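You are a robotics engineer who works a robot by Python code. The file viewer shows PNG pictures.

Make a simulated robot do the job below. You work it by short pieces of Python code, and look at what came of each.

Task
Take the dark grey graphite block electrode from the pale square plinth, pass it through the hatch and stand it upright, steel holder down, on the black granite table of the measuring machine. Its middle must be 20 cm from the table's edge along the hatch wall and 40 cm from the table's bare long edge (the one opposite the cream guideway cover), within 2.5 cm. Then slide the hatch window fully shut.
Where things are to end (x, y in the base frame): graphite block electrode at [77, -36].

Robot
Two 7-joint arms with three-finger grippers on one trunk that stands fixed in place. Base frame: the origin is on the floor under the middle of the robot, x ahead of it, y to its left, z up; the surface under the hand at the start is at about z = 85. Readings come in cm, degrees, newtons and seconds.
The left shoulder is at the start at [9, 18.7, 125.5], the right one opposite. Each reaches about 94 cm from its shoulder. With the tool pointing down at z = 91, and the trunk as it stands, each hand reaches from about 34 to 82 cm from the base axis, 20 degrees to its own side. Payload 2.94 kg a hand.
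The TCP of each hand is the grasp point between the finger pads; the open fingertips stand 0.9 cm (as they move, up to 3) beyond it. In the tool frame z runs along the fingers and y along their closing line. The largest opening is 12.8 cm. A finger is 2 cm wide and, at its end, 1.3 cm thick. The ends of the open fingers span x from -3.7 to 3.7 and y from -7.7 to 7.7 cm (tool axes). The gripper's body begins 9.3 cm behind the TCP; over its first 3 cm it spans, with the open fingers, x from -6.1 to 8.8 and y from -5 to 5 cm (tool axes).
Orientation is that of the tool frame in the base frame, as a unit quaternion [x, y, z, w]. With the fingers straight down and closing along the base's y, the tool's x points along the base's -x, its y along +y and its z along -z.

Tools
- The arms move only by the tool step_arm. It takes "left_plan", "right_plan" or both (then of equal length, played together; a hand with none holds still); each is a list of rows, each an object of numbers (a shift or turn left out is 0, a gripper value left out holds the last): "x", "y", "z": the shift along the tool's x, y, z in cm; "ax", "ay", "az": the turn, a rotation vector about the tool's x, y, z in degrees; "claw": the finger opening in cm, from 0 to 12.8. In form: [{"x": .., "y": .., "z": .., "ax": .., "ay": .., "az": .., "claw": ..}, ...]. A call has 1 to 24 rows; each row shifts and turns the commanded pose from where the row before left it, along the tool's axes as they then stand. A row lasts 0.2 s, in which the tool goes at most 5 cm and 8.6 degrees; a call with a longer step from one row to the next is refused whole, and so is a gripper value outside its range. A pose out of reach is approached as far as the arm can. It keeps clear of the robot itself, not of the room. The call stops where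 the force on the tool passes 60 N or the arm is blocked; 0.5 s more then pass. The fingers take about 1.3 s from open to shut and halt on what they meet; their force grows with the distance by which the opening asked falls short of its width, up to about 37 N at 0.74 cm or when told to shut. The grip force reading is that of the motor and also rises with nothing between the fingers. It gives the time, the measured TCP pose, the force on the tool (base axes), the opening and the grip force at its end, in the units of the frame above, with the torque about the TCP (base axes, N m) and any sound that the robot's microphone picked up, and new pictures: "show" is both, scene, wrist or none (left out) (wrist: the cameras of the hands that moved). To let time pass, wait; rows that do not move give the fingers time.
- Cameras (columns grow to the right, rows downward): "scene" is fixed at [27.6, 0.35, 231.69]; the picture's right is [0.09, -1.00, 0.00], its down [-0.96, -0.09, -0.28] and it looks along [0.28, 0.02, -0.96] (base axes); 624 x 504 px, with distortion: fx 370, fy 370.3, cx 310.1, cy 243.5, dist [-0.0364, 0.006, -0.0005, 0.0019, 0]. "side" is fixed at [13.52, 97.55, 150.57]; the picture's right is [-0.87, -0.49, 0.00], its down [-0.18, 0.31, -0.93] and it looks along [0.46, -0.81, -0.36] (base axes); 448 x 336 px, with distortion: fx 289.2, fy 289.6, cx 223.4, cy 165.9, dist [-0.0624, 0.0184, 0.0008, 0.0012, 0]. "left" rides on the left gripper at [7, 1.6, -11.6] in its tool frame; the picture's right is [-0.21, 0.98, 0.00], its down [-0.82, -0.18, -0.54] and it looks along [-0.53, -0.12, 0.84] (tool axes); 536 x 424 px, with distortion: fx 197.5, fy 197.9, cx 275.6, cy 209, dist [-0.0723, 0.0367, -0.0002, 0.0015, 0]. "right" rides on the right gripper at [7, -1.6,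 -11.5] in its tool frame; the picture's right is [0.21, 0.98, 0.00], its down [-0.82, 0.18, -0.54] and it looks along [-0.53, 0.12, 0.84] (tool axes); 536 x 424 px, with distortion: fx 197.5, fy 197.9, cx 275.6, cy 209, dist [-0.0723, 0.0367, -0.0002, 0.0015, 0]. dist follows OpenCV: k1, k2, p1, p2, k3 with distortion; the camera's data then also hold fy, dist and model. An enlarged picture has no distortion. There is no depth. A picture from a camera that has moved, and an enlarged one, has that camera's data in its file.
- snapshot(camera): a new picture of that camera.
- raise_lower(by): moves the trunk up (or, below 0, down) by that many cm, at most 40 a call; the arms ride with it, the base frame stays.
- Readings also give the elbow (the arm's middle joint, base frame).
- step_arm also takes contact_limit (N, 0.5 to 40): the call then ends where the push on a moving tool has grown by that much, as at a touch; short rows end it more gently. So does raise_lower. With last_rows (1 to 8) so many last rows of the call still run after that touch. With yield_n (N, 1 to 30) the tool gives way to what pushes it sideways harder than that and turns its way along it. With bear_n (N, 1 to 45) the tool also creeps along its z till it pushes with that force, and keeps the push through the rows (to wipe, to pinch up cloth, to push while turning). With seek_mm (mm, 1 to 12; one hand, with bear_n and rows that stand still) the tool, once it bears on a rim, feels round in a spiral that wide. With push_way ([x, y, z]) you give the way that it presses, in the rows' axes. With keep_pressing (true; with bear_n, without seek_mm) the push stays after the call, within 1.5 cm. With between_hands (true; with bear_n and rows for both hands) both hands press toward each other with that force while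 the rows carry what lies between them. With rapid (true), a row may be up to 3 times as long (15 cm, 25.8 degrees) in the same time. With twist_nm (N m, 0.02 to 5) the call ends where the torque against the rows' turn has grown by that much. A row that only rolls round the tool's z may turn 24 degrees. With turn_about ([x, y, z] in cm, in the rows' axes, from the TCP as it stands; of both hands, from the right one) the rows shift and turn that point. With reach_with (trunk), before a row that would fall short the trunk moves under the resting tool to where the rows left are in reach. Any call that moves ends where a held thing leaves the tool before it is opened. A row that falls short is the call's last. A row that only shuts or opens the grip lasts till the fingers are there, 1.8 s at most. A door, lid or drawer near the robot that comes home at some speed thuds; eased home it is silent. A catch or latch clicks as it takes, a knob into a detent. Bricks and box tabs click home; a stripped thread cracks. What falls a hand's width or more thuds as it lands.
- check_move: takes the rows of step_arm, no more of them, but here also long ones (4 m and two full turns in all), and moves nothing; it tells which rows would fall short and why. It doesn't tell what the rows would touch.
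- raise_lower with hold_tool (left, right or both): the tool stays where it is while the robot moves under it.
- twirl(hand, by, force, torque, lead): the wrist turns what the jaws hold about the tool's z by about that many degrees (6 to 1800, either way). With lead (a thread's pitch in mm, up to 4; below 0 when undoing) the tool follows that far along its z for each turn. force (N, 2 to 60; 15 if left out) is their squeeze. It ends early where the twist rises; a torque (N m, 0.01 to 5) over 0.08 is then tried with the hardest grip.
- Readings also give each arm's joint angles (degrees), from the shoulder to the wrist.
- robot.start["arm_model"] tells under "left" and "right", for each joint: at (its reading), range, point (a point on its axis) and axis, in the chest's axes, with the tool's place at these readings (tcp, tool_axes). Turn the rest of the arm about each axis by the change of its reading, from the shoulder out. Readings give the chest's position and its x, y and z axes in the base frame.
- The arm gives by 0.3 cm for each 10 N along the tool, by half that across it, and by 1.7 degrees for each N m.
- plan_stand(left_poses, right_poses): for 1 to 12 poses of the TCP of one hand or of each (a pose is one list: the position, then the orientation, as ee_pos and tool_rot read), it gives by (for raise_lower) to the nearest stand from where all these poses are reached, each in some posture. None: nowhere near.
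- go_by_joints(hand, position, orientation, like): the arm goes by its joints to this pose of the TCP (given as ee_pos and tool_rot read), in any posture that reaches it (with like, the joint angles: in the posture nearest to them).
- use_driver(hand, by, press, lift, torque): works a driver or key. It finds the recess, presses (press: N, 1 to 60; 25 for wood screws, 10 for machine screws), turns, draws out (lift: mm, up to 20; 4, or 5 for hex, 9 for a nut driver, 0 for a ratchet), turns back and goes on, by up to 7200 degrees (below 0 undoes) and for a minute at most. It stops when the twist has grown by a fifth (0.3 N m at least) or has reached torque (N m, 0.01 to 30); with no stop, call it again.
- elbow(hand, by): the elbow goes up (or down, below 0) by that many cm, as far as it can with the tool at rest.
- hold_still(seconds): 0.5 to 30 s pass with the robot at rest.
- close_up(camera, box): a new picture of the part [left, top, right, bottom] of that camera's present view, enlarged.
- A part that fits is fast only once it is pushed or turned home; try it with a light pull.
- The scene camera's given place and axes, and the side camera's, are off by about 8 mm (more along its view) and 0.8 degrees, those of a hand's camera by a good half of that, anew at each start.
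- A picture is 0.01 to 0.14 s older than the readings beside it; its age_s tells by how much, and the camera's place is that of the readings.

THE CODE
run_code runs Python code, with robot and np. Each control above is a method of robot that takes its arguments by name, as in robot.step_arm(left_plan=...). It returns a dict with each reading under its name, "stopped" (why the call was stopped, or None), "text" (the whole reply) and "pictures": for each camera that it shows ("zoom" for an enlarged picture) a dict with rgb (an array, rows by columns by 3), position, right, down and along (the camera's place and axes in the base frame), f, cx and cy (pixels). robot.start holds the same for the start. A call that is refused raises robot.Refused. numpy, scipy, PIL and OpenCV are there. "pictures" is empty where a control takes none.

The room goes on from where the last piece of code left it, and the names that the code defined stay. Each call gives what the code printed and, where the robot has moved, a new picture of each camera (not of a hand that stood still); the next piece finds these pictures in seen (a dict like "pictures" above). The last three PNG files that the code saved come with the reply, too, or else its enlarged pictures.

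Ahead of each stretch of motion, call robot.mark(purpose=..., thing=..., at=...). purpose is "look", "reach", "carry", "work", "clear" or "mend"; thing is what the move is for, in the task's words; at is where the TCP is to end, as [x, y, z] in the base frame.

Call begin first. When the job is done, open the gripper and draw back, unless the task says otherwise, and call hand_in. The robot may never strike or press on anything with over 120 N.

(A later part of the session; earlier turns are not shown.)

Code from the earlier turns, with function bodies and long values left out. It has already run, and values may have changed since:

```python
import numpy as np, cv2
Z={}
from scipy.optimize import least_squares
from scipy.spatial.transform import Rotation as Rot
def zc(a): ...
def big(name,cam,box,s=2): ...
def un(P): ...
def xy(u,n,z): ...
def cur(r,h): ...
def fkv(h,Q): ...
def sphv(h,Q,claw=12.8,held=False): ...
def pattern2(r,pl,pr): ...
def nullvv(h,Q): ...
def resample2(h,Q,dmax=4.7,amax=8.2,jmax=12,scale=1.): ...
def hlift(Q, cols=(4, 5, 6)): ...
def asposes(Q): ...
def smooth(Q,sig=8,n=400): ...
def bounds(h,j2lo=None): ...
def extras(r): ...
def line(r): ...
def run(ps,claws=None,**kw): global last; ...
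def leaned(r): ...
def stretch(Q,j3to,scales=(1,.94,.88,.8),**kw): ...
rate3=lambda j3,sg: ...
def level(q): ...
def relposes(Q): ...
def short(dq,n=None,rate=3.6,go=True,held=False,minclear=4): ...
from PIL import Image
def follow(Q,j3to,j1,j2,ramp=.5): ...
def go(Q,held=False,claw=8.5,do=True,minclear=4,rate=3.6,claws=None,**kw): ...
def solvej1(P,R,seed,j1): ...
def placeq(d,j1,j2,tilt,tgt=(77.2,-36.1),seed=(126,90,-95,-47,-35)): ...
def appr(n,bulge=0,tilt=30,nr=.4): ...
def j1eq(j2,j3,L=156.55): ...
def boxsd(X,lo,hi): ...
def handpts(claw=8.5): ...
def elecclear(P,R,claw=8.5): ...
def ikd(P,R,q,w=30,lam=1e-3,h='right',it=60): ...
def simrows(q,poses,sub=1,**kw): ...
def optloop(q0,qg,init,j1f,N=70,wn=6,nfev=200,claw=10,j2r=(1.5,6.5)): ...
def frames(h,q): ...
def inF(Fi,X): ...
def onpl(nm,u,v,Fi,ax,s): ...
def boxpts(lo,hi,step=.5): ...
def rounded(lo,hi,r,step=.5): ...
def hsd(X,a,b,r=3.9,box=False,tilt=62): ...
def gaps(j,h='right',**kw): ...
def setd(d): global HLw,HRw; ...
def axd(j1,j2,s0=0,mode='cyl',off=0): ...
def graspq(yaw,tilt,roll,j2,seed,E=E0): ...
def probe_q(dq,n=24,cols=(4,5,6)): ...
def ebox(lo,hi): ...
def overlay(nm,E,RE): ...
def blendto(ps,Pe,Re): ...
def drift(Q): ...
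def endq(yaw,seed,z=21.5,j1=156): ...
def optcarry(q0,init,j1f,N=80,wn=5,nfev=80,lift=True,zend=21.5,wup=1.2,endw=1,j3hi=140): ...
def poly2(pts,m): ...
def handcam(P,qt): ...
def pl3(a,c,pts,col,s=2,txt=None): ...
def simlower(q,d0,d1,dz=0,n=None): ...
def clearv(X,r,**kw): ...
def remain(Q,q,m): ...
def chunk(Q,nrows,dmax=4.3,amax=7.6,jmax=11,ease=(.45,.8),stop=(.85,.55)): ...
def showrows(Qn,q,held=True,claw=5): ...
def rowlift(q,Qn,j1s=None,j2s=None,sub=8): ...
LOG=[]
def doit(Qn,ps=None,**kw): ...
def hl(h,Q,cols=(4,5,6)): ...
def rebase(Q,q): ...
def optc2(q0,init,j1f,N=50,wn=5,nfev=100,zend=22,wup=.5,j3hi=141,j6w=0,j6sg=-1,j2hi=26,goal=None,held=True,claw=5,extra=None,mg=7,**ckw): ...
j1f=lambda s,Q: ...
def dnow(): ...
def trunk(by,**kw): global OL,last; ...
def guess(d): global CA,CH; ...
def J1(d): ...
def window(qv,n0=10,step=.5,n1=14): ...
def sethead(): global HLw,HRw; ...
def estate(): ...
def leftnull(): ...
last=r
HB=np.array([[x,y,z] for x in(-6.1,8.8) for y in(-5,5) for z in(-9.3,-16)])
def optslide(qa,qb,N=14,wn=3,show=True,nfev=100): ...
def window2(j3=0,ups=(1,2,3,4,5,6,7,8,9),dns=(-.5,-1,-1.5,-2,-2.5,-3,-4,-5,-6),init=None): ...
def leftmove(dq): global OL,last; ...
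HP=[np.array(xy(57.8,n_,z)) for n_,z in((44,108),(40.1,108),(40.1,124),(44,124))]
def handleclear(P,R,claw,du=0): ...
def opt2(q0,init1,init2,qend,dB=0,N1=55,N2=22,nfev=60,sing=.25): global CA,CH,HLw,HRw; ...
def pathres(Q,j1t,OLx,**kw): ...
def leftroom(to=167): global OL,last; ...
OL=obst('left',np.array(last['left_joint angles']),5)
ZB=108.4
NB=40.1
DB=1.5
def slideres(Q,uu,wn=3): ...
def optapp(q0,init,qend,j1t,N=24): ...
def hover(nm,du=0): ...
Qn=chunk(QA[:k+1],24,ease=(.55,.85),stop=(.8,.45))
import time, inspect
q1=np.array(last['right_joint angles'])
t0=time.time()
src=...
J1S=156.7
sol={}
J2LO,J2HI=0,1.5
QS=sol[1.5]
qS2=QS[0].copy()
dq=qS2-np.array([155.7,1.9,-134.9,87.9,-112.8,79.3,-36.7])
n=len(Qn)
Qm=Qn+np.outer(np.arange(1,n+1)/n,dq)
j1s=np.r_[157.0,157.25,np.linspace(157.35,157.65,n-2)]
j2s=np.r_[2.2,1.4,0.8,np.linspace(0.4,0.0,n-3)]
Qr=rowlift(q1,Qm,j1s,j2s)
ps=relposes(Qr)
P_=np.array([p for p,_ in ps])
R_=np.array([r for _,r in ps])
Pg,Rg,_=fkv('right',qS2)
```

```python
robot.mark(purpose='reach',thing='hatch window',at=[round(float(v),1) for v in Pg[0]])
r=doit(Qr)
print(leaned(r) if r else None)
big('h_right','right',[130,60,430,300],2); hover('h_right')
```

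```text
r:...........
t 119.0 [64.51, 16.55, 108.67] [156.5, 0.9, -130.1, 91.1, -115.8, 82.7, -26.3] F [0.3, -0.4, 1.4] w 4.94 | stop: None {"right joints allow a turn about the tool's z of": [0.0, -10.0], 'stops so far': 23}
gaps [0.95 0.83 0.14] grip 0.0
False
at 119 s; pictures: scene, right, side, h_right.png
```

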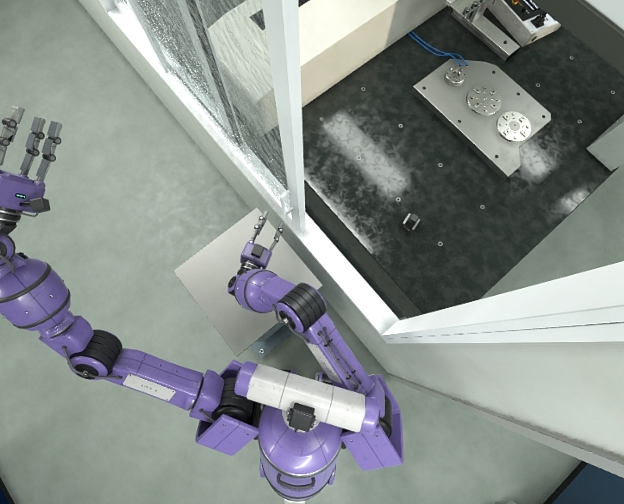

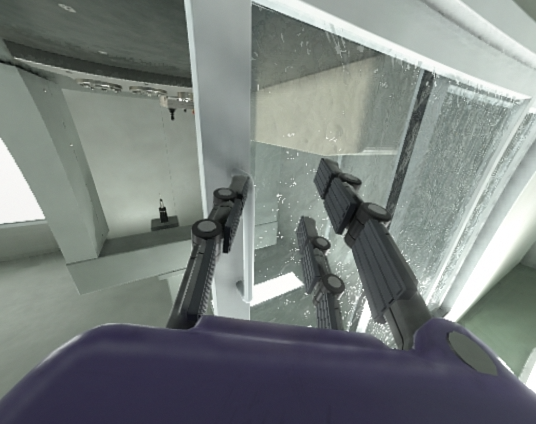

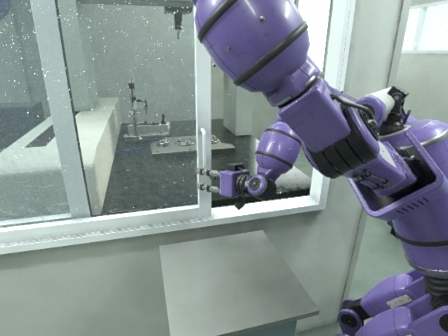

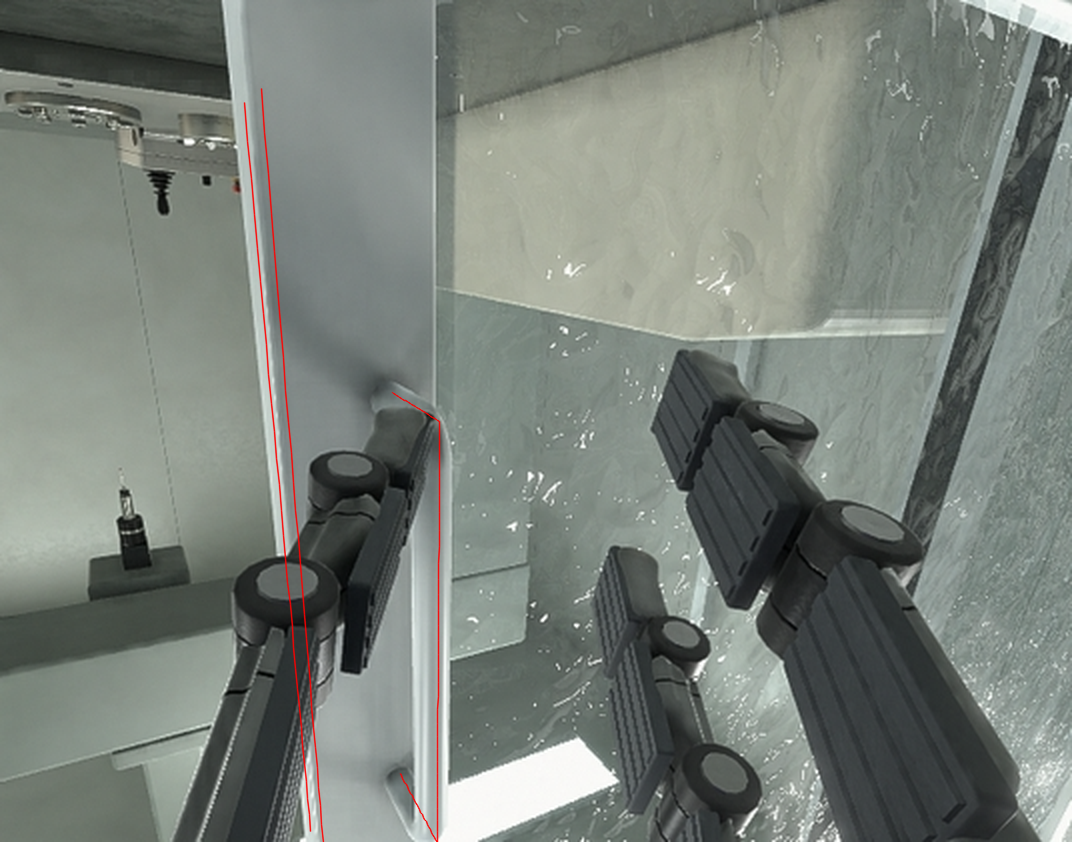

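```python
def optrows(q0,init,uu,nn,zz,j1s,wn=8,nfev=80):
    global J1S,NB,ZB
    keep=(J1S,NB,ZB); N=len(init)
    P0,R0,_=fkv('right',q0); B0=un(P0+R0[:,:,2]*DB)[0]
    # offset between my arm model and the reading
    Pm,Rm=cur(last,'right'); off=un((Pm+Rm[:,2]*DB)[None])[0]-B0
    U=np.r_[B0[0],np.array(uu)-off[0]]; NB=np.r_[B0[1],np.broadcast_to(nn,N)-off[1]]; ZB=np.r_[B0[2],np.broadcast_to(zz,N)-off[2]]; J1S=np.r_[q0[0],j1s]
    ds=np.maximum(np.linalg.norm(np.diff(np.c_[U,NB,ZB],axis=0),axis=1),.3)
    def f(x):
        Q=np.vstack([q0,x.reshape(N,7)]); X,r,P,R=sphv('right',Q,2); B=un(P+R[:,:,2]*DB); Ux=un(X)
        D=clearv(X,r,other=OL,skip=('head','lintel','sash','handle','jamb','sill','table'))
        body=un(P[:,None]+np.einsum('nij,kj->nki',R,HB))[...,1].max(1); zn=un(R[:,:,2]); dev=np.degrees(np.arctan2(-zn[:,0],zn[:,1]))
        res=[(B[:,0]-U)*10,(B[:,1]-NB)*20,(B[:,2]-ZB)*12,R[:,2,1]*RW,np.maximum(np.abs(R[:,2,2])-.19,0)*40,R[:,2,2]*1,np.maximum(np.abs(dev)-32,0)*.5,np.maximum(-dev-24,0)*DW,dev*.01]
        res+=[np.maximum(body-38.5,0)*2,np.maximum((Ux[:,:8,1]+r[:8]).max(1)-38,0)*2]+[np.maximum(6-v.min(1),0)*1.5 for v in D.values()]
        res+=[(Q[:,0]-J1S)*20,np.maximum(Q[:,1]-J2HI,0)*3,np.maximum(J2LO-Q[:,1],0)*3,np.maximum(np.abs(Q[:,5])-107,0),np.maximum(np.abs(Q[:,2])-140,0),np.maximum(Q[:,3]-139.5,0)]
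        res+=[(nullvv('right',(Q[1:]+Q[:-1])/2)*np.diff(Q,axis=0)).sum(1)*wn,(np.diff(np.diff(Q,axis=0)/ds[:,None],axis=0)*.8).ravel(),(np.diff(Q,axis=0)/ds[:,None]*.05).ravel()]
        return np.concatenate(res)
    s=least_squares(f,np.array(init,float).ravel(),max_nfev=nfev,x_scale=20); J1S,NB,ZB=keep
    print('cost',round(s.cost,2),'off',off.round(2)); return s.x.reshape(N,7)
def report(Qr,claws,dus=None,ps=None):
    q=np.array(last['right_joint angles']); ps=ps or relposes(Qr); S_=simrows(q,asposes(Qr)); claws=np.broadcast_to(claws,len(ps))
    for i,(p,R) in enumerate(ps):
        B=un((p+R[:,2]*DB)[None])[0]; zn=un(R[:,2][None])[0]; hc=handleclear(p[None],R[None],claws[i],0 if dus is None else dus[i])
        print(i+1,S_[i].round(1),'B',B.round(2),'dev %.0f tilt %.0f roll %.0f'%(np.degrees(np.arctan2(-zn[0],zn[1])),np.degrees(np.arcsin(R[2,2])),np.degrees(np.arcsin(R[2,1]))),'gap',gaps(S_[i])[2],'clr',[round(float(a[0]),1) for a in hc])
    print(pattern2(last,None,ps))
q2=np.array(last['right_joint angles']); Pm,Rm=cur(last,'right'); print(un((Pm+Rm[:,2]*DB)[None]))
J2LO,J2HI=-1,1.5
RW=np.array([0,3,8,15,25.]); DW=np.array([0,0,.1,.2,.3])
Qe=optrows(q2,np.linspace(q2,qS2,5)[1:],[57.9,57.75,57.75,57.8],[36.7,38.2,39.4,40.1],[108.3,108.35,108.4,108.4],[156.9,157.1,157.25,157.35])
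report(Qe,[5,5,5,5]); print(handleclear(*[a[None] for a in relposes(Qe)[-1]],2.5))
```

```text
[[ 58.05  35.2  108.41]]
cost 15.22 off [ 0.1   0.11 -0.02]
1 [ 156.8    1.  -133.2   93.3 -118.9   81.4  -29. ] B [ 57.89  36.7  108.32] dev -31 tilt -8 roll 3 gap 0.01 clr [1.1, 4.1, 45.3]
2 [ 157.     1.3 -135.8   94.5 -121.    80.2  -31.7] B [ 57.75  38.2  108.35] dev -32 tilt -7 roll -2 gap -0.06 clr [0.8, 2.6, 44.2]
3 [ 157.1    1.7 -137.5   95.1 -122.2   79.   -34. ] B [ 57.74  39.4  108.42] dev -33 tilt -6 roll -5 gap -0.1 clr [0.9, 1.3, 43.4]
4 [ 157.2    2.  -138.5   95.3 -122.9   78.1  -35.5] B [ 57.75  40.09 108.45] dev -33 tilt -6 roll -7 gap -0.12 clr [0.9, 0.6, 43.0]
r:....
(array([-0.12]), array([1.32]), array([42.95]))
at 119 s; pictures: scene, side
```

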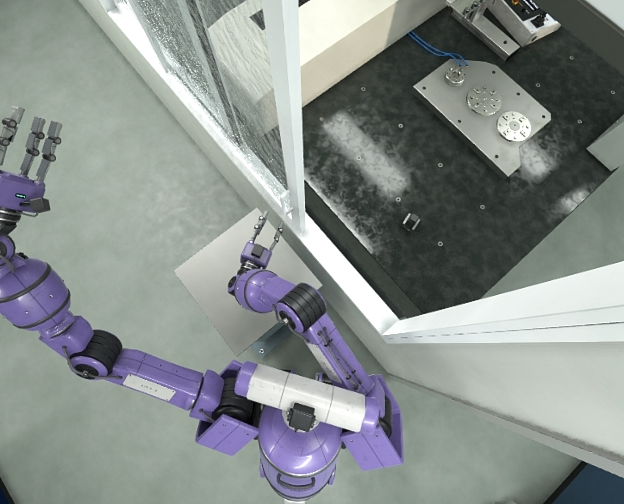

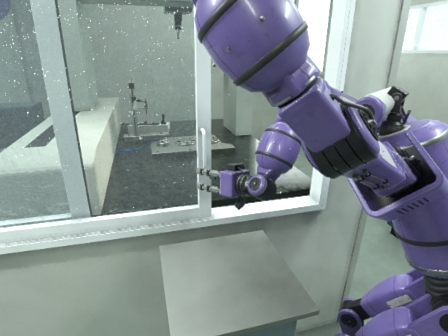

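```python
print(nullvv('right',q2[None]).round(2), nullvv('right',QS[[4,8,13]]).round(2))
def optrows2(q0,init,uu,nn,zz,dl,rw,j2r=(-1,2.5),wn=10,nfev=60,devr=(-30,30),tl=.22,j1=None):
    N=len(init); P0,R0,_=fkv('right',q0); B0=un(P0+R0[:,:,2]*DB)[0]
    Pm,Rm=cur(last,'right'); off=un((Pm+Rm[:,2]*DB)[None])[0]-B0
    T_=np.vstack([B0,np.c_[uu,np.broadcast_to(nn,N),np.broadcast_to(zz,N)]-off]); ds=np.maximum(np.linalg.norm(np.diff(T_,axis=0),axis=1),1.)
    j1=q0[0] if j1 is None else j1; rw=np.r_[0,np.broadcast_to(rw,N)]
    dirs=np.diff(T_,axis=0); dirs/=np.linalg.norm(dirs,axis=1)[:,None]; sm=np.clip((dirs[1:]*dirs[:-1]).sum(1),0,1)
    mk=lambda x:np.vstack([q0,np.c_[np.full(N,j1),x.reshape(N,6)]])
    def f(x):
        Q=mk(x); X,r,P,R=sphv('right',Q,2); B=un(P+R[:,:,2]*DB); Ux=un(X)
        D=clearv(X,r,other=OL,skip=('head','lintel','sash','handle','jamb','sill','table'))
        body=un(P[:,None]+np.einsum('nij,kj->nki',R,HB))[...,1].max(1); zn=un(R[:,:,2]); dev=np.degrees(np.arctan2(-zn[:,0],zn[:,1]))
        res=[((B-T_)*[10,20,15]).ravel(),R[:,2,1]*rw,np.maximum(np.abs(R[:,2,2])-tl,0)*40,R[:,2,2]*1,np.maximum(dev-devr[1],0)*.5,np.maximum(devr[0]-dev,0)*.5,dev*.01]
        res+=[np.maximum(body-38.5,0)*2,np.maximum((Ux[:,:8,1]+r[:8]).max(1)-38,0)*2]+[np.maximum(6-v.min(1),0)*1.5 for v in D.values()]
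        res+=[np.maximum(Q[:,1]-j2r[1],0)*3,np.maximum(j2r[0]-Q[:,1],0)*3,np.maximum(np.abs(Q[:,5])-107,0),np.maximum(np.abs(Q[:,2])-140,0),np.maximum(Q[:,3]-139.5,0)]
        nv=nullvv('right',(Q[1:]+Q[:-1])/2); nv=nv*np.sign(nv[:,:1])
        res+=[((nv*np.diff(Q,axis=0)).sum(1)+dl/nv[:,0])*wn,(np.diff(np.diff(Q,axis=0)/ds[:,None],axis=0)*.8*sm[:,None]).ravel(),(np.diff(Q,axis=0)/ds[:,None]*.05).ravel()]
        return np.concatenate(res)
    s=least_squares(f,np.array(init,float)[:,1:].ravel(),max_nfev=nfev,x_scale=20)
    print('cost',round(s.cost,2),'off',off.round(2)); return mk(s.x)[1:]
def report2(Qr,claws,dus):
    ps=relposes(Qr); claws=np.broadcast_to(claws,len(ps)); q=np.array(last['right_joint angles'])
    for i,(p,R) in enumerate(ps):
        B=un((p+R[:,2]*DB)[None])[0]; zn=un(R[:,2][None])[0]; hc=handleclear(p[None],R[None],claws[i],dus[i])
        s=simrows(q if i==0 else Qr[i-1],asposes(Qr[i:i+1]))[0]
        print(i+1,Qr[i].round(1),'up %.2f'%(s[0]-Qr[i,0]),'B',B.round(1),'dev %.0f tilt %.0f roll %.0f'%(np.degrees(np.arctan2(-zn[0],zn[1])),np.degrees(np.arcsin(R[2,2])),np.degrees(np.arcsin(R[2,1]))),'gap',gaps(Qr[i])[2],'clr',[round(float(a[0]),1) for a in hc])
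us=np.r_[56.2,53.2,np.linspace(49,14.5,9),11.3,9.5,6.6]
uu=np.r_[57.85,57.75,57.8,us]; nn=np.r_[37.0,39.0,np.full(1+len(us),40.1)]
init=np.vstack([Qe[[0,2,3]],np.stack([np.interp(-us,-np.linspace(57.8,7,14),QS[:,j]) for j in range(7)],1)])
dl=np.full(len(uu),.12); dl[0]=.3; dl[3]=.2
t0=time.time()
QF=optrows2(q2,init,uu,nn,108.4,dl,np.r_[2,5,np.full(len(uu)-2,12)])
print(time.time()-t0)
report2(QF,np.r_[5,5,4,np.full(len(us),2.5)],np.r_[0,0,0,us-57.8])
```

```text
[[-0.39  0.34  0.44  0.02 -0.46  0.51 -0.25]] [[-0.37  0.36  0.44  0.02 -0.48  0.55  0.06]
 [-0.39  0.44  0.38  0.02 -0.33  0.59  0.25]
 [-0.43  0.5   0.21  0.02 -0.14  0.62  0.34]]
cost 42.44 off [ 0.1   0.11 -0.02]
2.146850824356079
1 [ 156.5    1.1 -133.2   92.7 -118.5   81.9  -30.6] up 0.24 B [ 57.8  37.  108.4] dev -30 tilt -8 roll 2 gap 0.1 clr [1.0, 3.9, 45.4]
2 [ 156.5    1.8 -135.8   93.3 -119.8   80.1  -35.9] up 0.07 B [ 57.8  39.  108.4] dev -31 tilt -7 roll -5 gap 0.08 clr [0.9, 1.8, 44.0]
3 [ 156.5    2.5 -136.9   93.3 -120.1   78.7  -39.3] up 0.08 B [ 57.8  40.1 108.4] dev -31 tilt -8 roll -8 gap 0.07 clr [0.5, 1.0, 43.4]
4 [ 156.5    2.6 -135.    92.2 -114.3   81.3  -42.6] up 0.23 B [ 56.2  40.1 108.4] dev -25 tilt -9 roll -9 gap 0.08 clr [-0.0, 1.5, 42.9]
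5 [ 156.5    2.6 -132.8   90.8 -105.5   86.2  -46.9] up 0.21 B [ 53.2  40.1 108.4] dev -16 tilt -11 roll -12 gap 0.1 clr [0.2, 1.7, 41.8]
6 [ 156.5    2.6 -131.5   91.3  -97.8   92.5  -46.6] up 0.09 B [ 49.   40.1 108.4] dev -7 tilt -11 roll -14 gap 0.12 clr [0.3, 2.0, 40.0]
7 [ 156.5    2.6 -131.4   93.7  -92.3   98.   -41. ] up 0.00 B [ 44.7  40.1 108.4] dev 0 tilt -10 roll -12 gap 0.12 clr [0.3, 1.9, 37.9]
8 [ 156.5    2.6 -131.8   97.3  -87.6  102.4  -33.3] up -0.02 B [ 40.4  40.1 108.4] dev 6 tilt -7 roll -10 gap 0.11 clr [0.3, 1.8, 33.8]
9 [ 156.5    2.5 -132.6  101.7  -83.3  105.7  -25.3] up -0.03 B [ 36.1  40.1 108.4] dev 11 tilt -4 roll -8 gap 0.1 clr [0.4, 1.7, 29.4]
10 [ 156.5    2.6 -133.5  106.9  -79.3  107.7  -17.3] up -0.03 B [ 31.8  40.1 108.4] dev 14 tilt -1 roll -6 gap 0.09 clr [0.4, 1.7, 25.1]
11 [ 156.5    2.6 -134.4  112.8  -75.7  108.5   -9.2] up -0.03 B [ 27.4  40.1 108.4] dev 17 tilt 2 roll -4 gap 0.09 clr [0.4, 1.7, 20.8]
12 [ 156.5    2.5 -135.2  119.1  -72.5  108.    -1. ] up -0.02 B [ 23.1  40.1 108.4] dev 18 tilt 3 roll -3 gap 0.08 clr [0.4, 1.6, 16.6]
13 [ 156.5    2.5 -135.6  126.1  -70.   106.3    7.3] up 0.01 B [ 18.8  40.1 108.4] dev 19 tilt 4 roll -1 gap 0.08 clr [0.4, 1.5, 12.3]
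14 [ 156.5    2.5 -135.6  133.3  -68.1  103.2   16.6] up 0.03 B [ 14.5  40.1 108.4] dev 19 tilt 4 roll 1 gap 0.08 clr [0.3, 1.5, 8.1]
15 [ 156.5    2.5 -135.7  138.1  -66.6  100.1   25. ] up 0.05 B [ 11.3  40.1 108.4] dev 20 tilt 3 roll 5 gap 0.08 clr [0.1, 1.5, 5.0]
16 [ 156.5    2.6 -136.2  139.8  -65.2   98.2   30.9] up 0.07 B [  9.5  40.1 108.4] dev 22 tilt 3 roll 9 gap 0.08 clr [-0.1, 1.4, 3.5]
17 [ 156.5    2.7 -138.2  141.2  -61.8   94.5   41.3] up 0.02 B [  6.6  40.1 108.4] dev 27 tilt 3 roll 18 gap 0.06 clr [-0.6, 1.1, 1.7]
at 119 s; pictures: none, as the robot has not moved
```

```python
print(len(LOG))
RNG=np.array(robot.start['arm_model']['right']['range'],float); Q00=np.array(robot.start['arm_model']['right']['at'])
print(robot.start['arm_model']['left']['range'])
DAT=[]
for q0_,Qp,qe,stp,ch in LOG:
    S_=simrows(q0_,asposes(Qp)); A=np.vstack([q0_,S_]); t=np.linspace(0,len(Qp),len(Qp)*20+1); I=np.stack([np.interp(t,np.arange(len(A)),A[:,j]) for j in range(7)],1)
    nv=nullvv('right',I); nv*=np.sign(nv[:,:1]); E=qe-I; e=(E*nv).sum(1); k=np.argmin(np.linalg.norm(E-e[:,None]*nv,axis=1))
    if t[k]<1: continue
    DAT.append((I[:k+1],e[k],t[k])); print(len(DAT)-1,'rows %.1f'%t[k],'e %.2f'%e[k],'perp %.2f'%np.linalg.norm(E[k]-e[k]*nv[k]),'n1 %.2f'%nv[k,0],q0_,qe)
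```

```text
18
[[154.6, 170], [-23.0, 147.0], [-147.0, 147.0], [2.0, 144.0], [-164.0, 164.0], [-115.0, 115.0], [-172.0, 172.0]]
0 rows 10.9 e -4.46 perp 0.34 n1 0.48 [ 155.1    5.3 -136.6  127.6  -14.   -29.2  144.1] [ 155.1    7.  -124.1  114.8    1.3  -86.   131.6]
1 rows 13.0 e -5.14 perp 0.83 n1 0.36 [ 155.1    7.  -124.1  114.8    1.3  -86.   131.6] [ 155.7    2.3  -72.5   65.2   58.7 -104.3  111. ]
2 rows 14.0 e -0.24 perp 0.54 n1 0.19 [ 155.7    2.3  -72.5   65.2   58.7 -104.3  111. ] [156.9   2.8 -37.7  53.9  92.1 -97.   34.9]
3 rows 18.3 e 0.79 perp 0.77 n1 0.10 [156.9   2.8 -37.7  53.9  92.1 -97.   34.9] [157.5   2.5 -18.   52.5  65.4 -19.9 -20.7]
4 rows 13.0 e -2.07 perp 0.57 n1 0.13 [157.5   2.5 -18.   52.5  65.4 -19.9 -20.7] [156.2   2.   40.6  49.2  -8.4 -15.7  -6.4]
5 rows 2.8 e 7.76 perp 0.44 n1 0.15 [156.2   2.   40.6  49.2  -8.4 -15.7  -6.4] [157.8   0.8  57.   49.2 -17.7 -13.2  -9.5]
6 rows 3.1 e -1.05 perp 0.49 n1 0.14 [157.8   0.8  57.   49.2 -17.7 -13.2  -9.5] [156.    1.9  67.1  49.7 -29.7 -10.6  -9.2]
7 rows 14.0 e -1.73 perp 0.86 n1 0.40 [156.    1.9  67.1  49.7 -29.7 -10.6  -9.2] [156.3   1.6 110.4  84.  -69.  -21.7  23. ]
8 rows 5.8 e -3.62 perp 1.25 n1 0.40 [156.3   1.6 110.4  84.  -69.  -21.7  23. ] [155.5   1.5 120.2  92.8 -84.9 -25.4  51.3]
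9 rows 18.0 e -5.32 perp 0.32 n1 0.24 [155.5   1.5 120.2  92.8 -84.9 -25.4  51.3] [ 155.9    9.2  130.5   82.  -130.3  -41.3    7.8]
10 rows 4.8 e -6.34 perp 0.65 n1 0.31 [ 155.5    3.4  117.1   87.1 -113.3  -48.2   -2.9] [ 155.7    8.7  124.4   82.4 -105.9  -53.6  -26.3]
11 rows 13.8 e -7.79 perp 0.63 n1 0.29 [ 155.8    8.7  124.4   82.3 -106.   -53.6  -26.1] [155.9   1.7  91.7  68.8 -60.2 -16.4 -55.3]
12 rows 16.0 e 4.13 perp 0.80 n1 0.08 [155.9   1.7  91.7  68.8 -60.2 -16.4 -55.3] [157.2   3.9  31.7  47.7 -48.   18.8 -56.9]
13 rows 23.0 e 3.20 perp 0.38 n1 0.29 [157.2   3.9  31.7  47.7 -48.   18.8 -56.9] [158.    4.6 -68.2  54.1 -93.   74.8 -30.9]
14 rows 2.9 e -0.87 perp 0.45 n1 0.36 [156.6   4.4 -76.9  49.4 -81.   68.7 -35.3] [156.5   2.8 -88.2  60.5 -91.6  68.9 -22.2]
15 rows 11.0 e -2.89 perp 0.29 n1 0.39 [156.5   2.8 -88.2  60.5 -91.5  68.9 -22.2] [ 156.5    0.9 -130.1   91.1 -115.8   82.7  -26.3]
at 119 s; pictures: none, as the robot has not moved
```

```python
import itertools
def feats(I,dt):
    M=(I[1:]+I[:-1])/2; dq=np.diff(I,axis=0); nv=nullvv('right',M); nv*=np.sign(nv[:,:1]); F={}
    mid=RNG.mean(1).copy(); half=(RNG[:,1]-RNG[:,0])/2; mid[0]=0; half[0]=170
    z=(M-mid)/half; L=np.linalg.norm(dq,axis=1)
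    for j in range(7):
        F['w%d'%(j+1)]=(nv[:,j]*dq[:,j]).sum()
        F['c%d'%(j+1)]=-(nv[:,j]*z[:,j]).sum()*dt
        F['k%d'%(j+1)]=-(nv[:,j]*z[:,j]**3).sum()*dt
    F['cent']=-(nv*z).sum()*dt; F['cent2']=-(nv*z)[:,1:].sum()*dt; F['cub']=-(nv*z**3).sum()*dt; F['cub2']=-(nv*z**3)[:,1:].sum()*dt
    F['home']=(nv*(Q00-M)).sum()*dt/100; F['zero']=-(nv*M).sum()*dt/100; F['start']=(nv*(I[0]-M)).sum()*dt/100
    F['const']=len(M)*dt; F['len']=L.sum()/10; F['lenn1']=(L*nv[:,0]).sum()/10
    n0=nullvv('right',I); n0*=np.sign(n0[:,:1]); F['curv']=(np.diff(n0,axis=0)*dq).sum()/dt
    for nm,g in(('cent',-z),('cub',-z**3),('home',(Q00-M)/100)):
        F['L'+nm]=((nv*g).sum(1)*L).sum()/10
    return F
FF=[feats(I,1/20) for I,e,t in DAT]; y=np.array([e for I,e,t in DAT]); names=list(FF[0]); Xf=np.array([[f[k] for k in names] for f in FF])
use=np.array([i for i in range(len(y)) if i not in(4,5,6)])
out=[]
for m in(1,2,3):
    o=[]
    for c in itertools.combinations(range(len(names)),m):
        A=Xf[use][:,c]; b=np.linalg.lstsq(A,y[use],rcond=None)[0]; o.append((np.sqrt(((A@b-y[use])**2).mean()),[names[i] for i in c],b.round(3),(Xf[:,c]@b-y).round(1)))
    o.sort(key=lambda a:a[0])
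    for a in o[:5]: print('%.2f'%a[0],*a[1:])
```

```text
2.42 ['k3'] [1.51] [ 1.1  2.2 -0.4 -0.9  2.  -7.8  0.9 -1.4  0.9 -2.5  4.1  1.8 -5.2 -3.6
  0.4 -0.7]
2.54 ['w1'] [-5.83] [-0.1 -1.9 -2.3 -0.7  2.6 -8.   2.3 -0.1  2.9  1.4  1.7  3.7 -6.  -3.3
  0.3  0.3]
2.65 ['Lcub'] [0.79] [-1.   0.9  0.2 -0.9  1.6 -8.   0.8 -0.7  1.9 -2.3  4.9  3.8 -5.3 -3.2
  0.6  1.1]
2.68 ['cub'] [0.54] [-1.4  1.4  0.2 -0.9  1.6 -8.   0.8 -1.2  1.9 -1.7  4.6  3.7 -5.8 -3.2
  0.6  0.9]
2.83 ['Lcent'] [0.52] [-0.9  0.1 -1.4 -1.8  1.4 -8.1  0.8 -0.5  2.3 -1.1  5.2  4.2 -5.9 -2.5
  0.8  2.2]
2.03 ['k3', 'const'] [2.11 0.14] [ 1.3  2.9  1.3  1.6  3.8 -7.5  1.3 -0.7  0.7 -3.1  3.8  1.3 -3.4 -0.6
  0.6 -0.6]
2.09 ['c3', 'k3'] [-0.98  3.14] [ 0.2  2.9  1.8  0.8  2.8 -7.5  1.3  0.2  0.9 -3.2  3.7  1.6 -3.7 -1.4
  0.9 -0.6]
2.11 ['k3', 'len'] [2.09 0.2 ] [ 1.2  3.1  1.2  1.7  4.  -7.5  1.2 -1.   0.6 -2.8  3.7  1.3 -4.  -1.1
  0.7 -0.6]
2.24 ['k1', 'const'] [2.43 0.37] [ 0.4 -1.  -1.7  1.9  5.2 -7.4  1.4 -1.5  1.3 -0.1  5.1  3.9 -2.9  0.1
  0.2 -2. ]
2.24 ['c1', 'const'] [2.07 0.37] [ 0.4 -1.1 -1.7  1.9  5.2 -7.5  1.4 -1.5  1.3 -0.1  5.1  3.9 -2.9  0.1
  0.2 -1.9]
1.49 ['w1', 'const', 'curv'] [-6.75  0.18 -0.94] [ 0.4 -1.4 -1.   0.3  2.5 -7.2  3.5  0.1  0.5  1.9  1.7 -0.7 -3.8  1.1
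  0.5  1.7]
1.54 ['w1', 'k3', 'const'] [-4.19  1.41  0.17] [ 0.  -0.4  0.3  2.3  4.7 -7.5  2.4 -0.   1.6 -1.6  1.7  1.7 -3.7  0.4
  0.6 -0.4]
1.60 ['w1', 'len', 'curv'] [-6.75  0.28 -0.94] [ 0.3 -1.1 -0.9  0.6  2.9 -7.2  3.3 -0.2  0.5  2.2  1.5 -0.8 -4.4  0.6
  0.6  1.6]
1.65 ['w1', 'c3', 'const'] [-4.68  1.08  0.29] [ 1.1 -0.9 -0.7  2.6  5.4 -7.6  2.4 -1.1  1.6 -0.9  1.7  1.7 -3.8  0.6
  0.3 -0.3]
1.66 ['w1', 'k3', 'len'] [-4.18  1.41  0.26] [-0.1 -0.1  0.3  2.6  5.  -7.5  2.3 -0.4  1.6 -1.3  1.6  1.6 -4.3 -0.2
  0.7 -0.5]
at 119 s; pictures: none, as the robot has not moved
```

```python
def optrows2(q0,init,uu,nn,zr,dl,rw,j2r=(-1,2.5),wn=10,nfev=60,devr=(-30,30),tl=.22,j1=None,j4m=141):
    N=len(init); P0,R0,_=fkv('right',q0); B0=un(P0+R0[:,:,2]*DB)[0]
    Pm,Rm=cur(last,'right'); off=un((Pm+Rm[:,2]*DB)[None])[0]-B0
    T_=np.vstack([B0,np.c_[uu,np.broadcast_to(nn,N),np.full(N,np.mean(zr))]-off]); ds=np.maximum(np.linalg.norm(np.diff(T_,axis=0),axis=1),1.)
    j1=q0[0] if j1 is None else j1; rw=np.r_[0,np.broadcast_to(rw,N)]
    dirs=np.diff(T_,axis=0); dirs/=np.linalg.norm(dirs,axis=1)[:,None]; sm=np.clip((dirs[1:]*dirs[:-1]).sum(1),0,1)
    mk=lambda x:np.vstack([q0,np.c_[np.broadcast_to(j1,N),x.reshape(N,6)]])
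    def f(x):
        Q=mk(x); X,r,P,R=sphv('right',Q,2); B=un(P+R[:,:,2]*DB); Ux=un(X); E=B-T_
        D=clearv(X,r,other=OL,skip=('head','lintel','sash','handle','jamb','sill','table'))
        body=un(P[:,None]+np.einsum('nij,kj->nki',R,HB))[...,1].max(1); zn=un(R[:,:,2]); dev=np.degrees(np.arctan2(-zn[:,0],zn[:,1]))
        res=[(E*[10,20,.5]).ravel(),np.maximum(np.abs(E[:,2])-(zr[1]-zr[0])/2,0)*20,R[:,2,1]*rw,np.maximum(np.abs(R[:,2,2])-tl,0)*40,R[:,2,2]*1,np.maximum(dev-devr[1],0)*.5,np.maximum(devr[0]-dev,0)*.5,dev*.01]
        res+=[np.maximum(body-38.5,0)*2,np.maximum((Ux[:,:8,1]+r[:8]).max(1)-38,0)*2]+[np.maximum(6-v.min(1),0)*1.5 for v in D.values()]
        res+=[np.maximum(Q[:,1]-j2r[1],0)*3,np.maximum(j2r[0]-Q[:,1],0)*3,np.maximum(np.abs(Q[:,5])-108,0),np.maximum(np.abs(Q[:,2])-141,0),np.maximum(Q[:,3]-j4m,0)]
        nv=nullvv('right',(Q[1:]+Q[:-1])/2); nv=nv*np.sign(nv[:,:1])
        res+=[((nv*np.diff(Q,axis=0)).sum(1)+dl/nv[:,0])*wn,(np.diff(np.diff(Q,axis=0)/ds[:,None],axis=0)*.8*sm[:,None]).ravel(),(np.diff(Q,axis=0)/ds[:,None]*.05).ravel()]
        return np.concatenate(res)
    s=least_squares(f,np.array(init,float)[:,1:].ravel(),max_nfev=nfev,x_scale=20)
    print('cost',round(s.cost,2),'off',off.round(2)); return mk(s.x)[1:]
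for d_ in(.07,.12):
    dl=np.full(len(uu),d_); dl[0]=.3; dl[3]=.2
    QF=optrows2(q2,init,uu,nn,(107.8,109.2),dl,np.r_[2,5,np.full(len(uu)-2,10)],j2r=(-1,4),wn=30,nfev=100)
    report2(QF,np.r_[5,5,4,np.full(len(us),2.5)],np.r_[0,0,0,us-57.8])
```

```text
cost 10.98 off [ 0.1   0.11 -0.02]
1 [ 156.5    2.  -132.2   92.4 -117.7   81.5  -30.4] up 0.28 B [ 57.9  37.  108.5] dev -30 tilt -9 roll 3 gap 0.11 clr [1.1, 3.9, 45.4]
2 [ 156.5    3.2 -134.4   93.2 -118.9   79.4  -35. ] up 0.06 B [ 57.8  39.  108.5] dev -30 tilt -9 roll -2 gap 0.09 clr [1.0, 1.8, 44.3]
3 [ 156.5    4.  -135.5   93.3 -119.5   78.1  -37.6] up 0.06 B [ 57.8  40.1 108.5] dev -30 tilt -9 roll -5 gap 0.08 clr [0.5, 1.0, 43.8]
4 [ 156.5    4.1 -134.1   93.3 -115.3   80.6  -39.3] up 0.22 B [ 56.2  40.1 108.4] dev -26 tilt -10 roll -6 gap 0.09 clr [-0.1, 1.5, 43.0]
5 [ 156.5    4.  -132.2   93.  -107.8   85.2  -41. ] up 0.12 B [ 53.2  40.1 108.1] dev -18 tilt -12 roll -7 gap 0.11 clr [0.0, 1.7, 41.8]
6 [ 156.5    4.  -130.6   92.9  -99.2   91.9  -40.1] up 0.08 B [ 49.   40.1 108.3] dev -8 tilt -12 roll -7 gap 0.13 clr [0.2, 2.0, 40.3]
7 [ 156.5    4.  -130.1   93.9  -92.3   98.1  -35.9] up 0.00 B [ 44.7  40.1 108.7] dev 1 tilt -11 roll -7 gap 0.14 clr [0.4, 1.8, 38.1]
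8 [ 156.5    4.  -130.6   96.7  -87.   102.9  -29.7] up -0.03 B [ 40.4  40.1 108.9] dev 7 tilt -8 roll -5 gap 0.13 clr [0.4, 1.7, 33.7]
9 [ 156.5    4.  -131.5  101.2  -82.8  106.2  -22.5] up -0.04 B [ 36.1  40.1 108.8] dev 12 tilt -5 roll -4 gap 0.12 clr [0.4, 1.6, 29.4]
10 [ 156.5    4.  -132.5  107.1  -79.4  107.9  -15. ] up -0.04 B [ 31.7  40.1 108.6] dev 15 tilt -2 roll -3 gap 0.11 clr [0.4, 1.7, 25.1]
11 [ 156.5    4.  -133.3  113.6  -76.5  108.3   -7.6] up -0.03 B [ 27.4  40.1 108.3] dev 16 tilt -0 roll -3 gap 0.1 clr [0.4, 1.7, 20.8]
12 [ 156.5    4.  -134.1  120.   -73.3  108.2   -0.7] up -0.04 B [ 23.1  40.1 108.4] dev 18 tilt 2 roll -3 gap 0.09 clr [0.4, 1.7, 16.6]
13 [ 156.5    4.  -134.8  126.3  -70.1  107.2    6.3] up -0.04 B [ 18.8  40.1 108.8] dev 19 tilt 4 roll -2 gap 0.08 clr [0.4, 1.6, 12.3]
14 [ 156.5    4.  -135.2  132.9  -67.4  104.9   14.4] up -0.02 B [ 14.5  40.1 109.1] dev 20 tilt 4 roll -1 gap 0.08 clr [0.3, 1.5, 8.1]
15 [ 156.5    4.  -135.5  137.6  -65.7  102.    22. ] up 0.02 B [ 11.3  40.1 109.2] dev 21 tilt 4 roll 2 gap 0.08 clr [0.2, 1.4, 5.1]
16 [ 156.5    4.  -135.9  139.7  -64.5  100.1   27.2] up 0.05 B [  9.5  40.1 109.2] dev 23 tilt 4 roll 6 gap 0.07 clr [0.1, 1.4, 3.5]
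17 [ 156.5    4.1 -137.4  141.9  -61.8   96.5   36.4] up 0.00 B [  6.6  40.1 109.2] dev 27 tilt 3 roll 13 gap 0.06 clr [-0.3, 1.1, 1.7]
cost 16.84 off [ 0.1   0.11 -0.02]
1 [ 156.5    1.9 -132.4   92.5 -117.9   81.5  -30.4] up 0.28 B [ 57.9  37.  108.5] dev -30 tilt -9 roll 3 gap 0.11 clr [1.1, 3.9, 45.4]
2 [ 156.5    3.1 -134.7   93.4 -119.3   79.3  -35.3] up 0.10 B [ 57.8  39.  108.4] dev -31 tilt -9 roll -3 gap 0.08 clr [0.9, 1.8, 44.2]
3 [ 156.5    4.  -135.7   93.7 -120.    77.9  -38.2] up 0.11 B [ 57.8  40.1 108.5] dev -31 tilt -9 roll -6 gap 0.07 clr [0.5, 1.0, 43.6]
4 [ 156.5    4.1 -134.4   93.7 -115.7   80.2  -40.6] up 0.23 B [ 56.2  40.1 108.1] dev -27 tilt -11 roll -7 gap 0.09 clr [-0.1, 1.5, 42.7]
5 [ 156.5    4.1 -132.4   93.3 -107.9   84.6  -43.5] up 0.20 B [ 53.2  40.1 107.8] dev -19 tilt -12 roll -10 gap 0.11 clr [-0.0, 1.7, 41.5]
6 [ 156.5    4.  -130.6   92.7  -98.8   91.6  -43.3] up 0.15 B [ 49.   40.1 108.2] dev -8 tilt -13 roll -10 gap 0.13 clr [0.2, 2.0, 40.1]
7 [ 156.5    4.  -130.1   93.3  -91.7   98.3  -38.8] up 0.05 B [ 44.7  40.1 108.8] dev 1 tilt -11 roll -9 gap 0.14 clr [0.4, 1.8, 38.1]
8 [ 156.5    4.  -130.6   96.   -86.5  103.3  -31.8] up 0.01 B [ 40.4  40.1 109.1] dev 8 tilt -8 roll -7 gap 0.13 clr [0.4, 1.6, 33.7]
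9 [ 156.5    4.  -131.5  100.8  -82.5  106.5  -23.8] up 0.01 B [ 36.1  40.1 109. ] dev 12 tilt -5 roll -5 gap 0.12 clr [0.4, 1.6, 29.4]
10 [ 156.5    4.  -132.5  107.   -79.4  108.   -15.6] up 0.01 B [ 31.7  40.1 108.6] dev 15 tilt -2 roll -4 gap 0.11 clr [0.4, 1.7, 25.1]
11 [ 156.5    4.  -133.2  114.   -76.9  108.3   -7.8] up 0.03 B [ 27.4  40.1 108.3] dev 16 tilt 0 roll -3 gap 0.1 clr [0.4, 1.8, 20.8]
12 [ 156.5    4.  -133.9  120.6  -73.9  108.2   -0.7] up 0.02 B [ 23.1  40.1 108.5] dev 17 tilt 2 roll -3 gap 0.09 clr [0.4, 1.7, 16.6]
13 [ 156.5    4.  -134.6  126.9  -70.7  107.5    6.4] up 0.01 B [ 18.8  40.1 108.9] dev 18 tilt 4 roll -3 gap 0.08 clr [0.4, 1.6, 12.3]
14 [ 156.5    4.  -134.9  133.6  -68.   105.1   15.1] up 0.02 B [ 14.5  40.1 109.2] dev 19 tilt 4 roll -0 gap 0.08 clr [0.3, 1.5, 8.1]
15 [ 156.5    4.  -135.1  138.3  -66.4  102.1   23.5] up 0.07 B [ 11.3  40.1 109.2] dev 20 tilt 4 roll 3 gap 0.08 clr [0.2, 1.5, 5.1]
16 [ 156.5    4.1 -135.5  140.3  -65.   100.1   29.3] up 0.09 B [  9.5  40.1 109.2] dev 22 tilt 3 roll 7 gap 0.08 clr [-0.0, 1.4, 3.5]
17 [ 156.5    4.1 -137.3  142.1  -62.    96.5   39.3] up 0.04 B [  6.6  40.1 109.2] dev 26 tilt 3 roll 16 gap 0.06 clr [-0.5, 1.1, 1.7]
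at 119 s; pictures: none, as the robot has not moved
```

```python
dl=np.full(len(uu),.12); dl[0]=.28; dl[1:3]=.08; dl[3]=.2
QF=optrows2(q2,QF,uu,nn,(107.8,109.2),dl,np.r_[2,5,np.full(len(uu)-2,10)],j2r=(-1,np.r_[3.5,3.5,3.5,3.5,np.linspace(3.5,5.5,len(uu)-3)]),wn=30,nfev=100)
report2(QF,np.r_[5,5,3.5,np.full(len(us),2.5)],np.r_[0,0,0,us-57.8])
r=doit(QF[:3],claws=[5,4.6,3.5])
if r:
    print(leaned(r)); big('h_right','right',[130,60,430,300],2); hover('h_right')
```

```text
cost 13.44 off [ 0.1   0.11 -0.02]
1 [ 156.5    1.7 -132.4   92.4 -117.8   81.7  -30.2] up 0.26 B [ 57.9  37.  108.5] dev -30 tilt -9 roll 3 gap 0.11 clr [1.1, 3.9, 45.4]
2 [ 156.5    2.8 -134.8   93.2 -119.3   79.8  -34.6] up 0.07 B [ 57.8  39.  108.5] dev -30 tilt -8 roll -2 gap 0.08 clr [1.0, 1.8, 44.3]
3 [ 156.5    3.5 -136.    93.4 -120.    78.6  -37.2] up 0.07 B [ 57.8  40.1 108.6] dev -30 tilt -9 roll -5 gap 0.07 clr [0.3, 1.1, 43.7]
4 [ 156.5    3.6 -134.7   93.5 -115.9   80.9  -39.3] up 0.22 B [ 56.2  40.1 108.3] dev -26 tilt -10 roll -6 gap 0.08 clr [-0.1, 1.5, 42.9]
5 [ 156.5    3.7 -132.6   93.3 -108.3   85.2  -41.6] up 0.18 B [ 53.2  40.1 108. ] dev -19 tilt -11 roll -8 gap 0.1 clr [0.0, 1.7, 41.6]
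6 [ 156.5    3.9 -130.8   93.1  -99.6   91.9  -41.2] up 0.14 B [ 49.   40.1 108.3] dev -9 tilt -12 roll -9 gap 0.13 clr [0.2, 2.0, 40.1]
7 [ 156.5    4.  -130.2   94.1  -92.6   98.2  -37. ] up 0.05 B [ 44.7  40.1 108.7] dev 0 tilt -11 roll -8 gap 0.14 clr [0.4, 1.8, 38.1]
8 [ 156.5    4.1 -130.5   96.9  -87.2  103.1  -30.5] up 0.02 B [ 40.4  40.1 109. ] dev 7 tilt -8 roll -6 gap 0.13 clr [0.4, 1.7, 33.7]
9 [ 156.5    4.3 -131.2  101.5  -83.1  106.3  -23. ] up 0.01 B [ 36.1  40.1 108.9] dev 12 tilt -5 roll -5 gap 0.12 clr [0.4, 1.6, 29.4]
10 [ 156.5    4.4 -132.1  107.5  -79.8  107.9  -15.3] up 0.01 B [ 31.7  40.1 108.6] dev 14 tilt -3 roll -4 gap 0.11 clr [0.4, 1.7, 25.1]
11 [ 156.5    4.6 -132.8  114.3  -77.   108.3   -7.7] up 0.02 B [ 27.4  40.1 108.3] dev 16 tilt -1 roll -3 gap 0.1 clr [0.4, 1.7, 20.8]
12 [ 156.5    4.7 -133.4  120.7  -74.   108.2   -0.7] up 0.02 B [ 23.1  40.1 108.5] dev 17 tilt 1 roll -3 gap 0.1 clr [0.4, 1.7, 16.6]
13 [ 156.5    4.9 -134.1  127.   -70.7  107.4    6.2] up 0.01 B [ 18.8  40.1 108.9] dev 19 tilt 3 roll -2 gap 0.09 clr [0.4, 1.6, 12.3]
14 [ 156.5    5.  -134.4  133.5  -68.   105.1   14.5] up 0.02 B [ 14.5  40.1 109.1] dev 20 tilt 4 roll -1 gap 0.09 clr [0.4, 1.5, 8.1]
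15 [ 156.5    5.2 -134.7  138.1  -66.2  102.3   22.4] up 0.07 B [ 11.3  40.1 109.2] dev 21 tilt 3 roll 3 gap 0.09 clr [0.2, 1.5, 5.1]
16 [ 156.5    5.4 -135.1  140.1  -64.9  100.3   27.8] up 0.10 B [  9.5  40.1 109.2] dev 23 tilt 2 roll 6 gap 0.08 clr [0.0, 1.4, 3.5]
17 [ 156.5    5.6 -136.8  142.   -62.    96.8   37.2] up 0.04 B [  6.6  40.1 109.2] dev 27 tilt 2 roll 14 gap 0.07 clr [-0.4, 1.1, 1.7]
r:...
t 120.0 [67.6, 12.86, 109.11] [157.0, 3.3, -136.2, 93.3, -119.3, 78.2, -37.4] F [1.4, 0.2, 0.4] w 3.43 | stop: None {"right joints allow a turn about the tool's z of": [0.0, 0.0], 'stops so far': 23}
gaps [ 1.    0.72 -0.06] grip 0.0
False
at 120 s; pictures: scene, right, side, h_right.png
```

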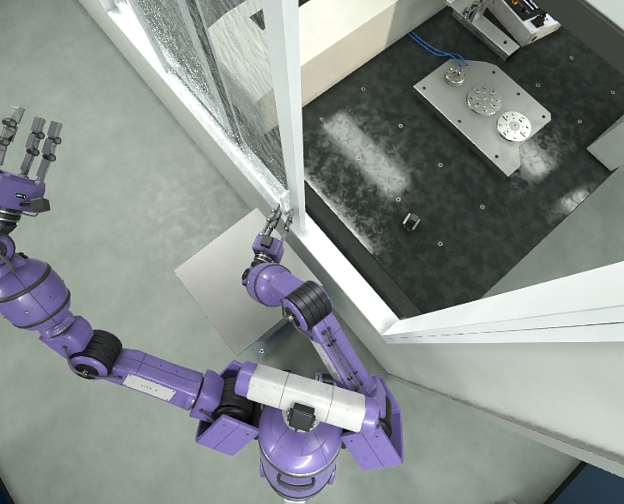

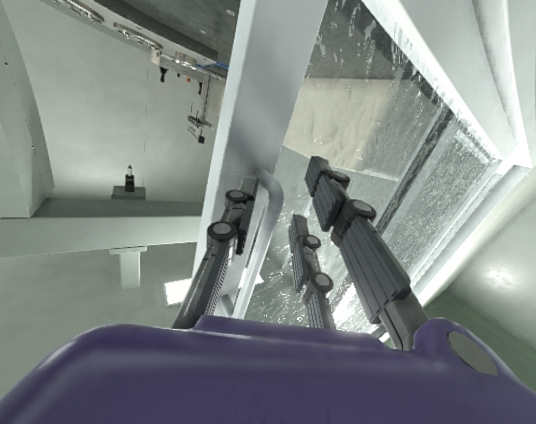

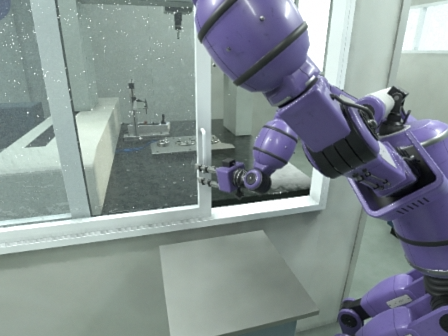

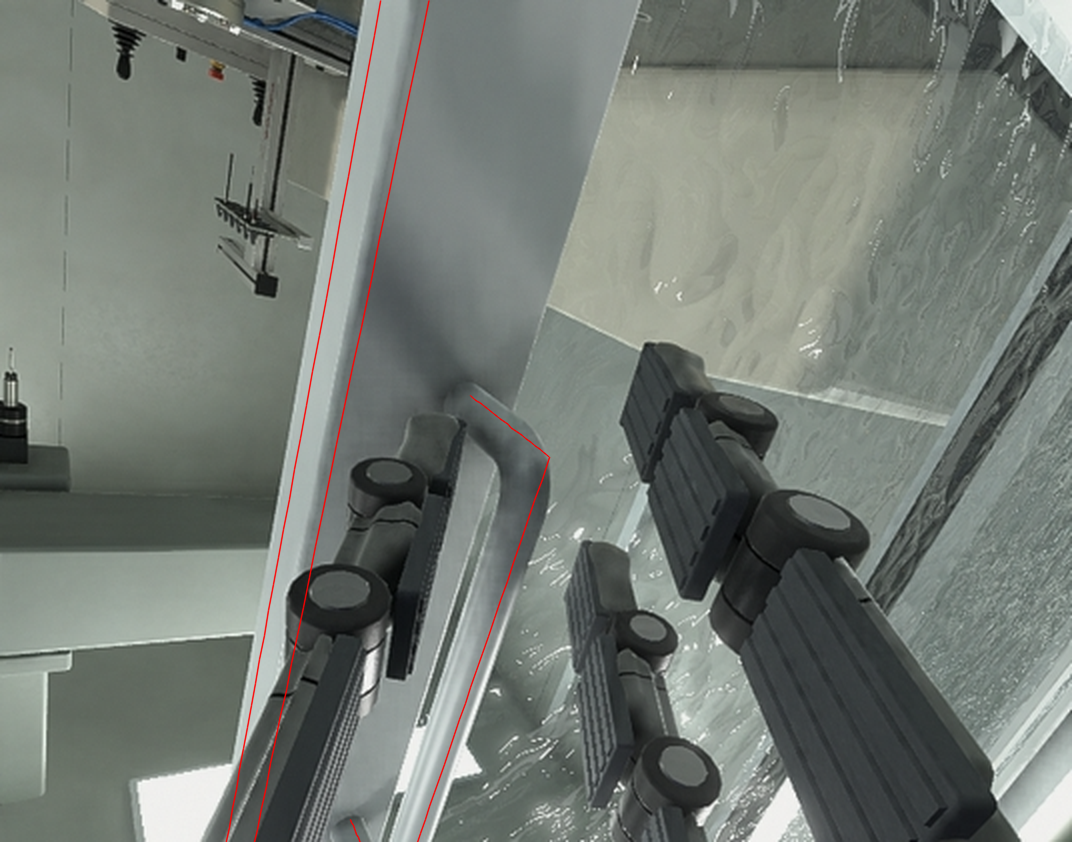

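```python
def fover(nm,du=0,w=None):
    a=Z[nm]['rgb'].copy(); c=zc(nm); off=np.array(xy(du,0,0)); P,R=cur(last,'right'); w=(w or last['right_width'])/2
    for A,B in list(zip(HP[:-1],HP[1:])): pl3(a,c,list(np.linspace(A+off,B+off,30)),(255,0,0),1)
    for x,y in((2.7,1),(-2.7,1),(0,-1)):
        pl3(a,c,[P+R@np.array([x+dx,y*w,z]) for dx,z in((-1,0),(-1,2.9),(1,2.9),(1,0),(-1,0))],(0,255,0),1)
    Image.fromarray(a).save(nm+'.png')
big('h_scene','scene',[245,160,335,250],2); fover('h_scene')
big('h_side','side',[170,120,250,200],2); fover('h_side')
fover('h_right')
```

```text
at 120 s; pictures: h_scene.png, h_side.png, h_right.png
```

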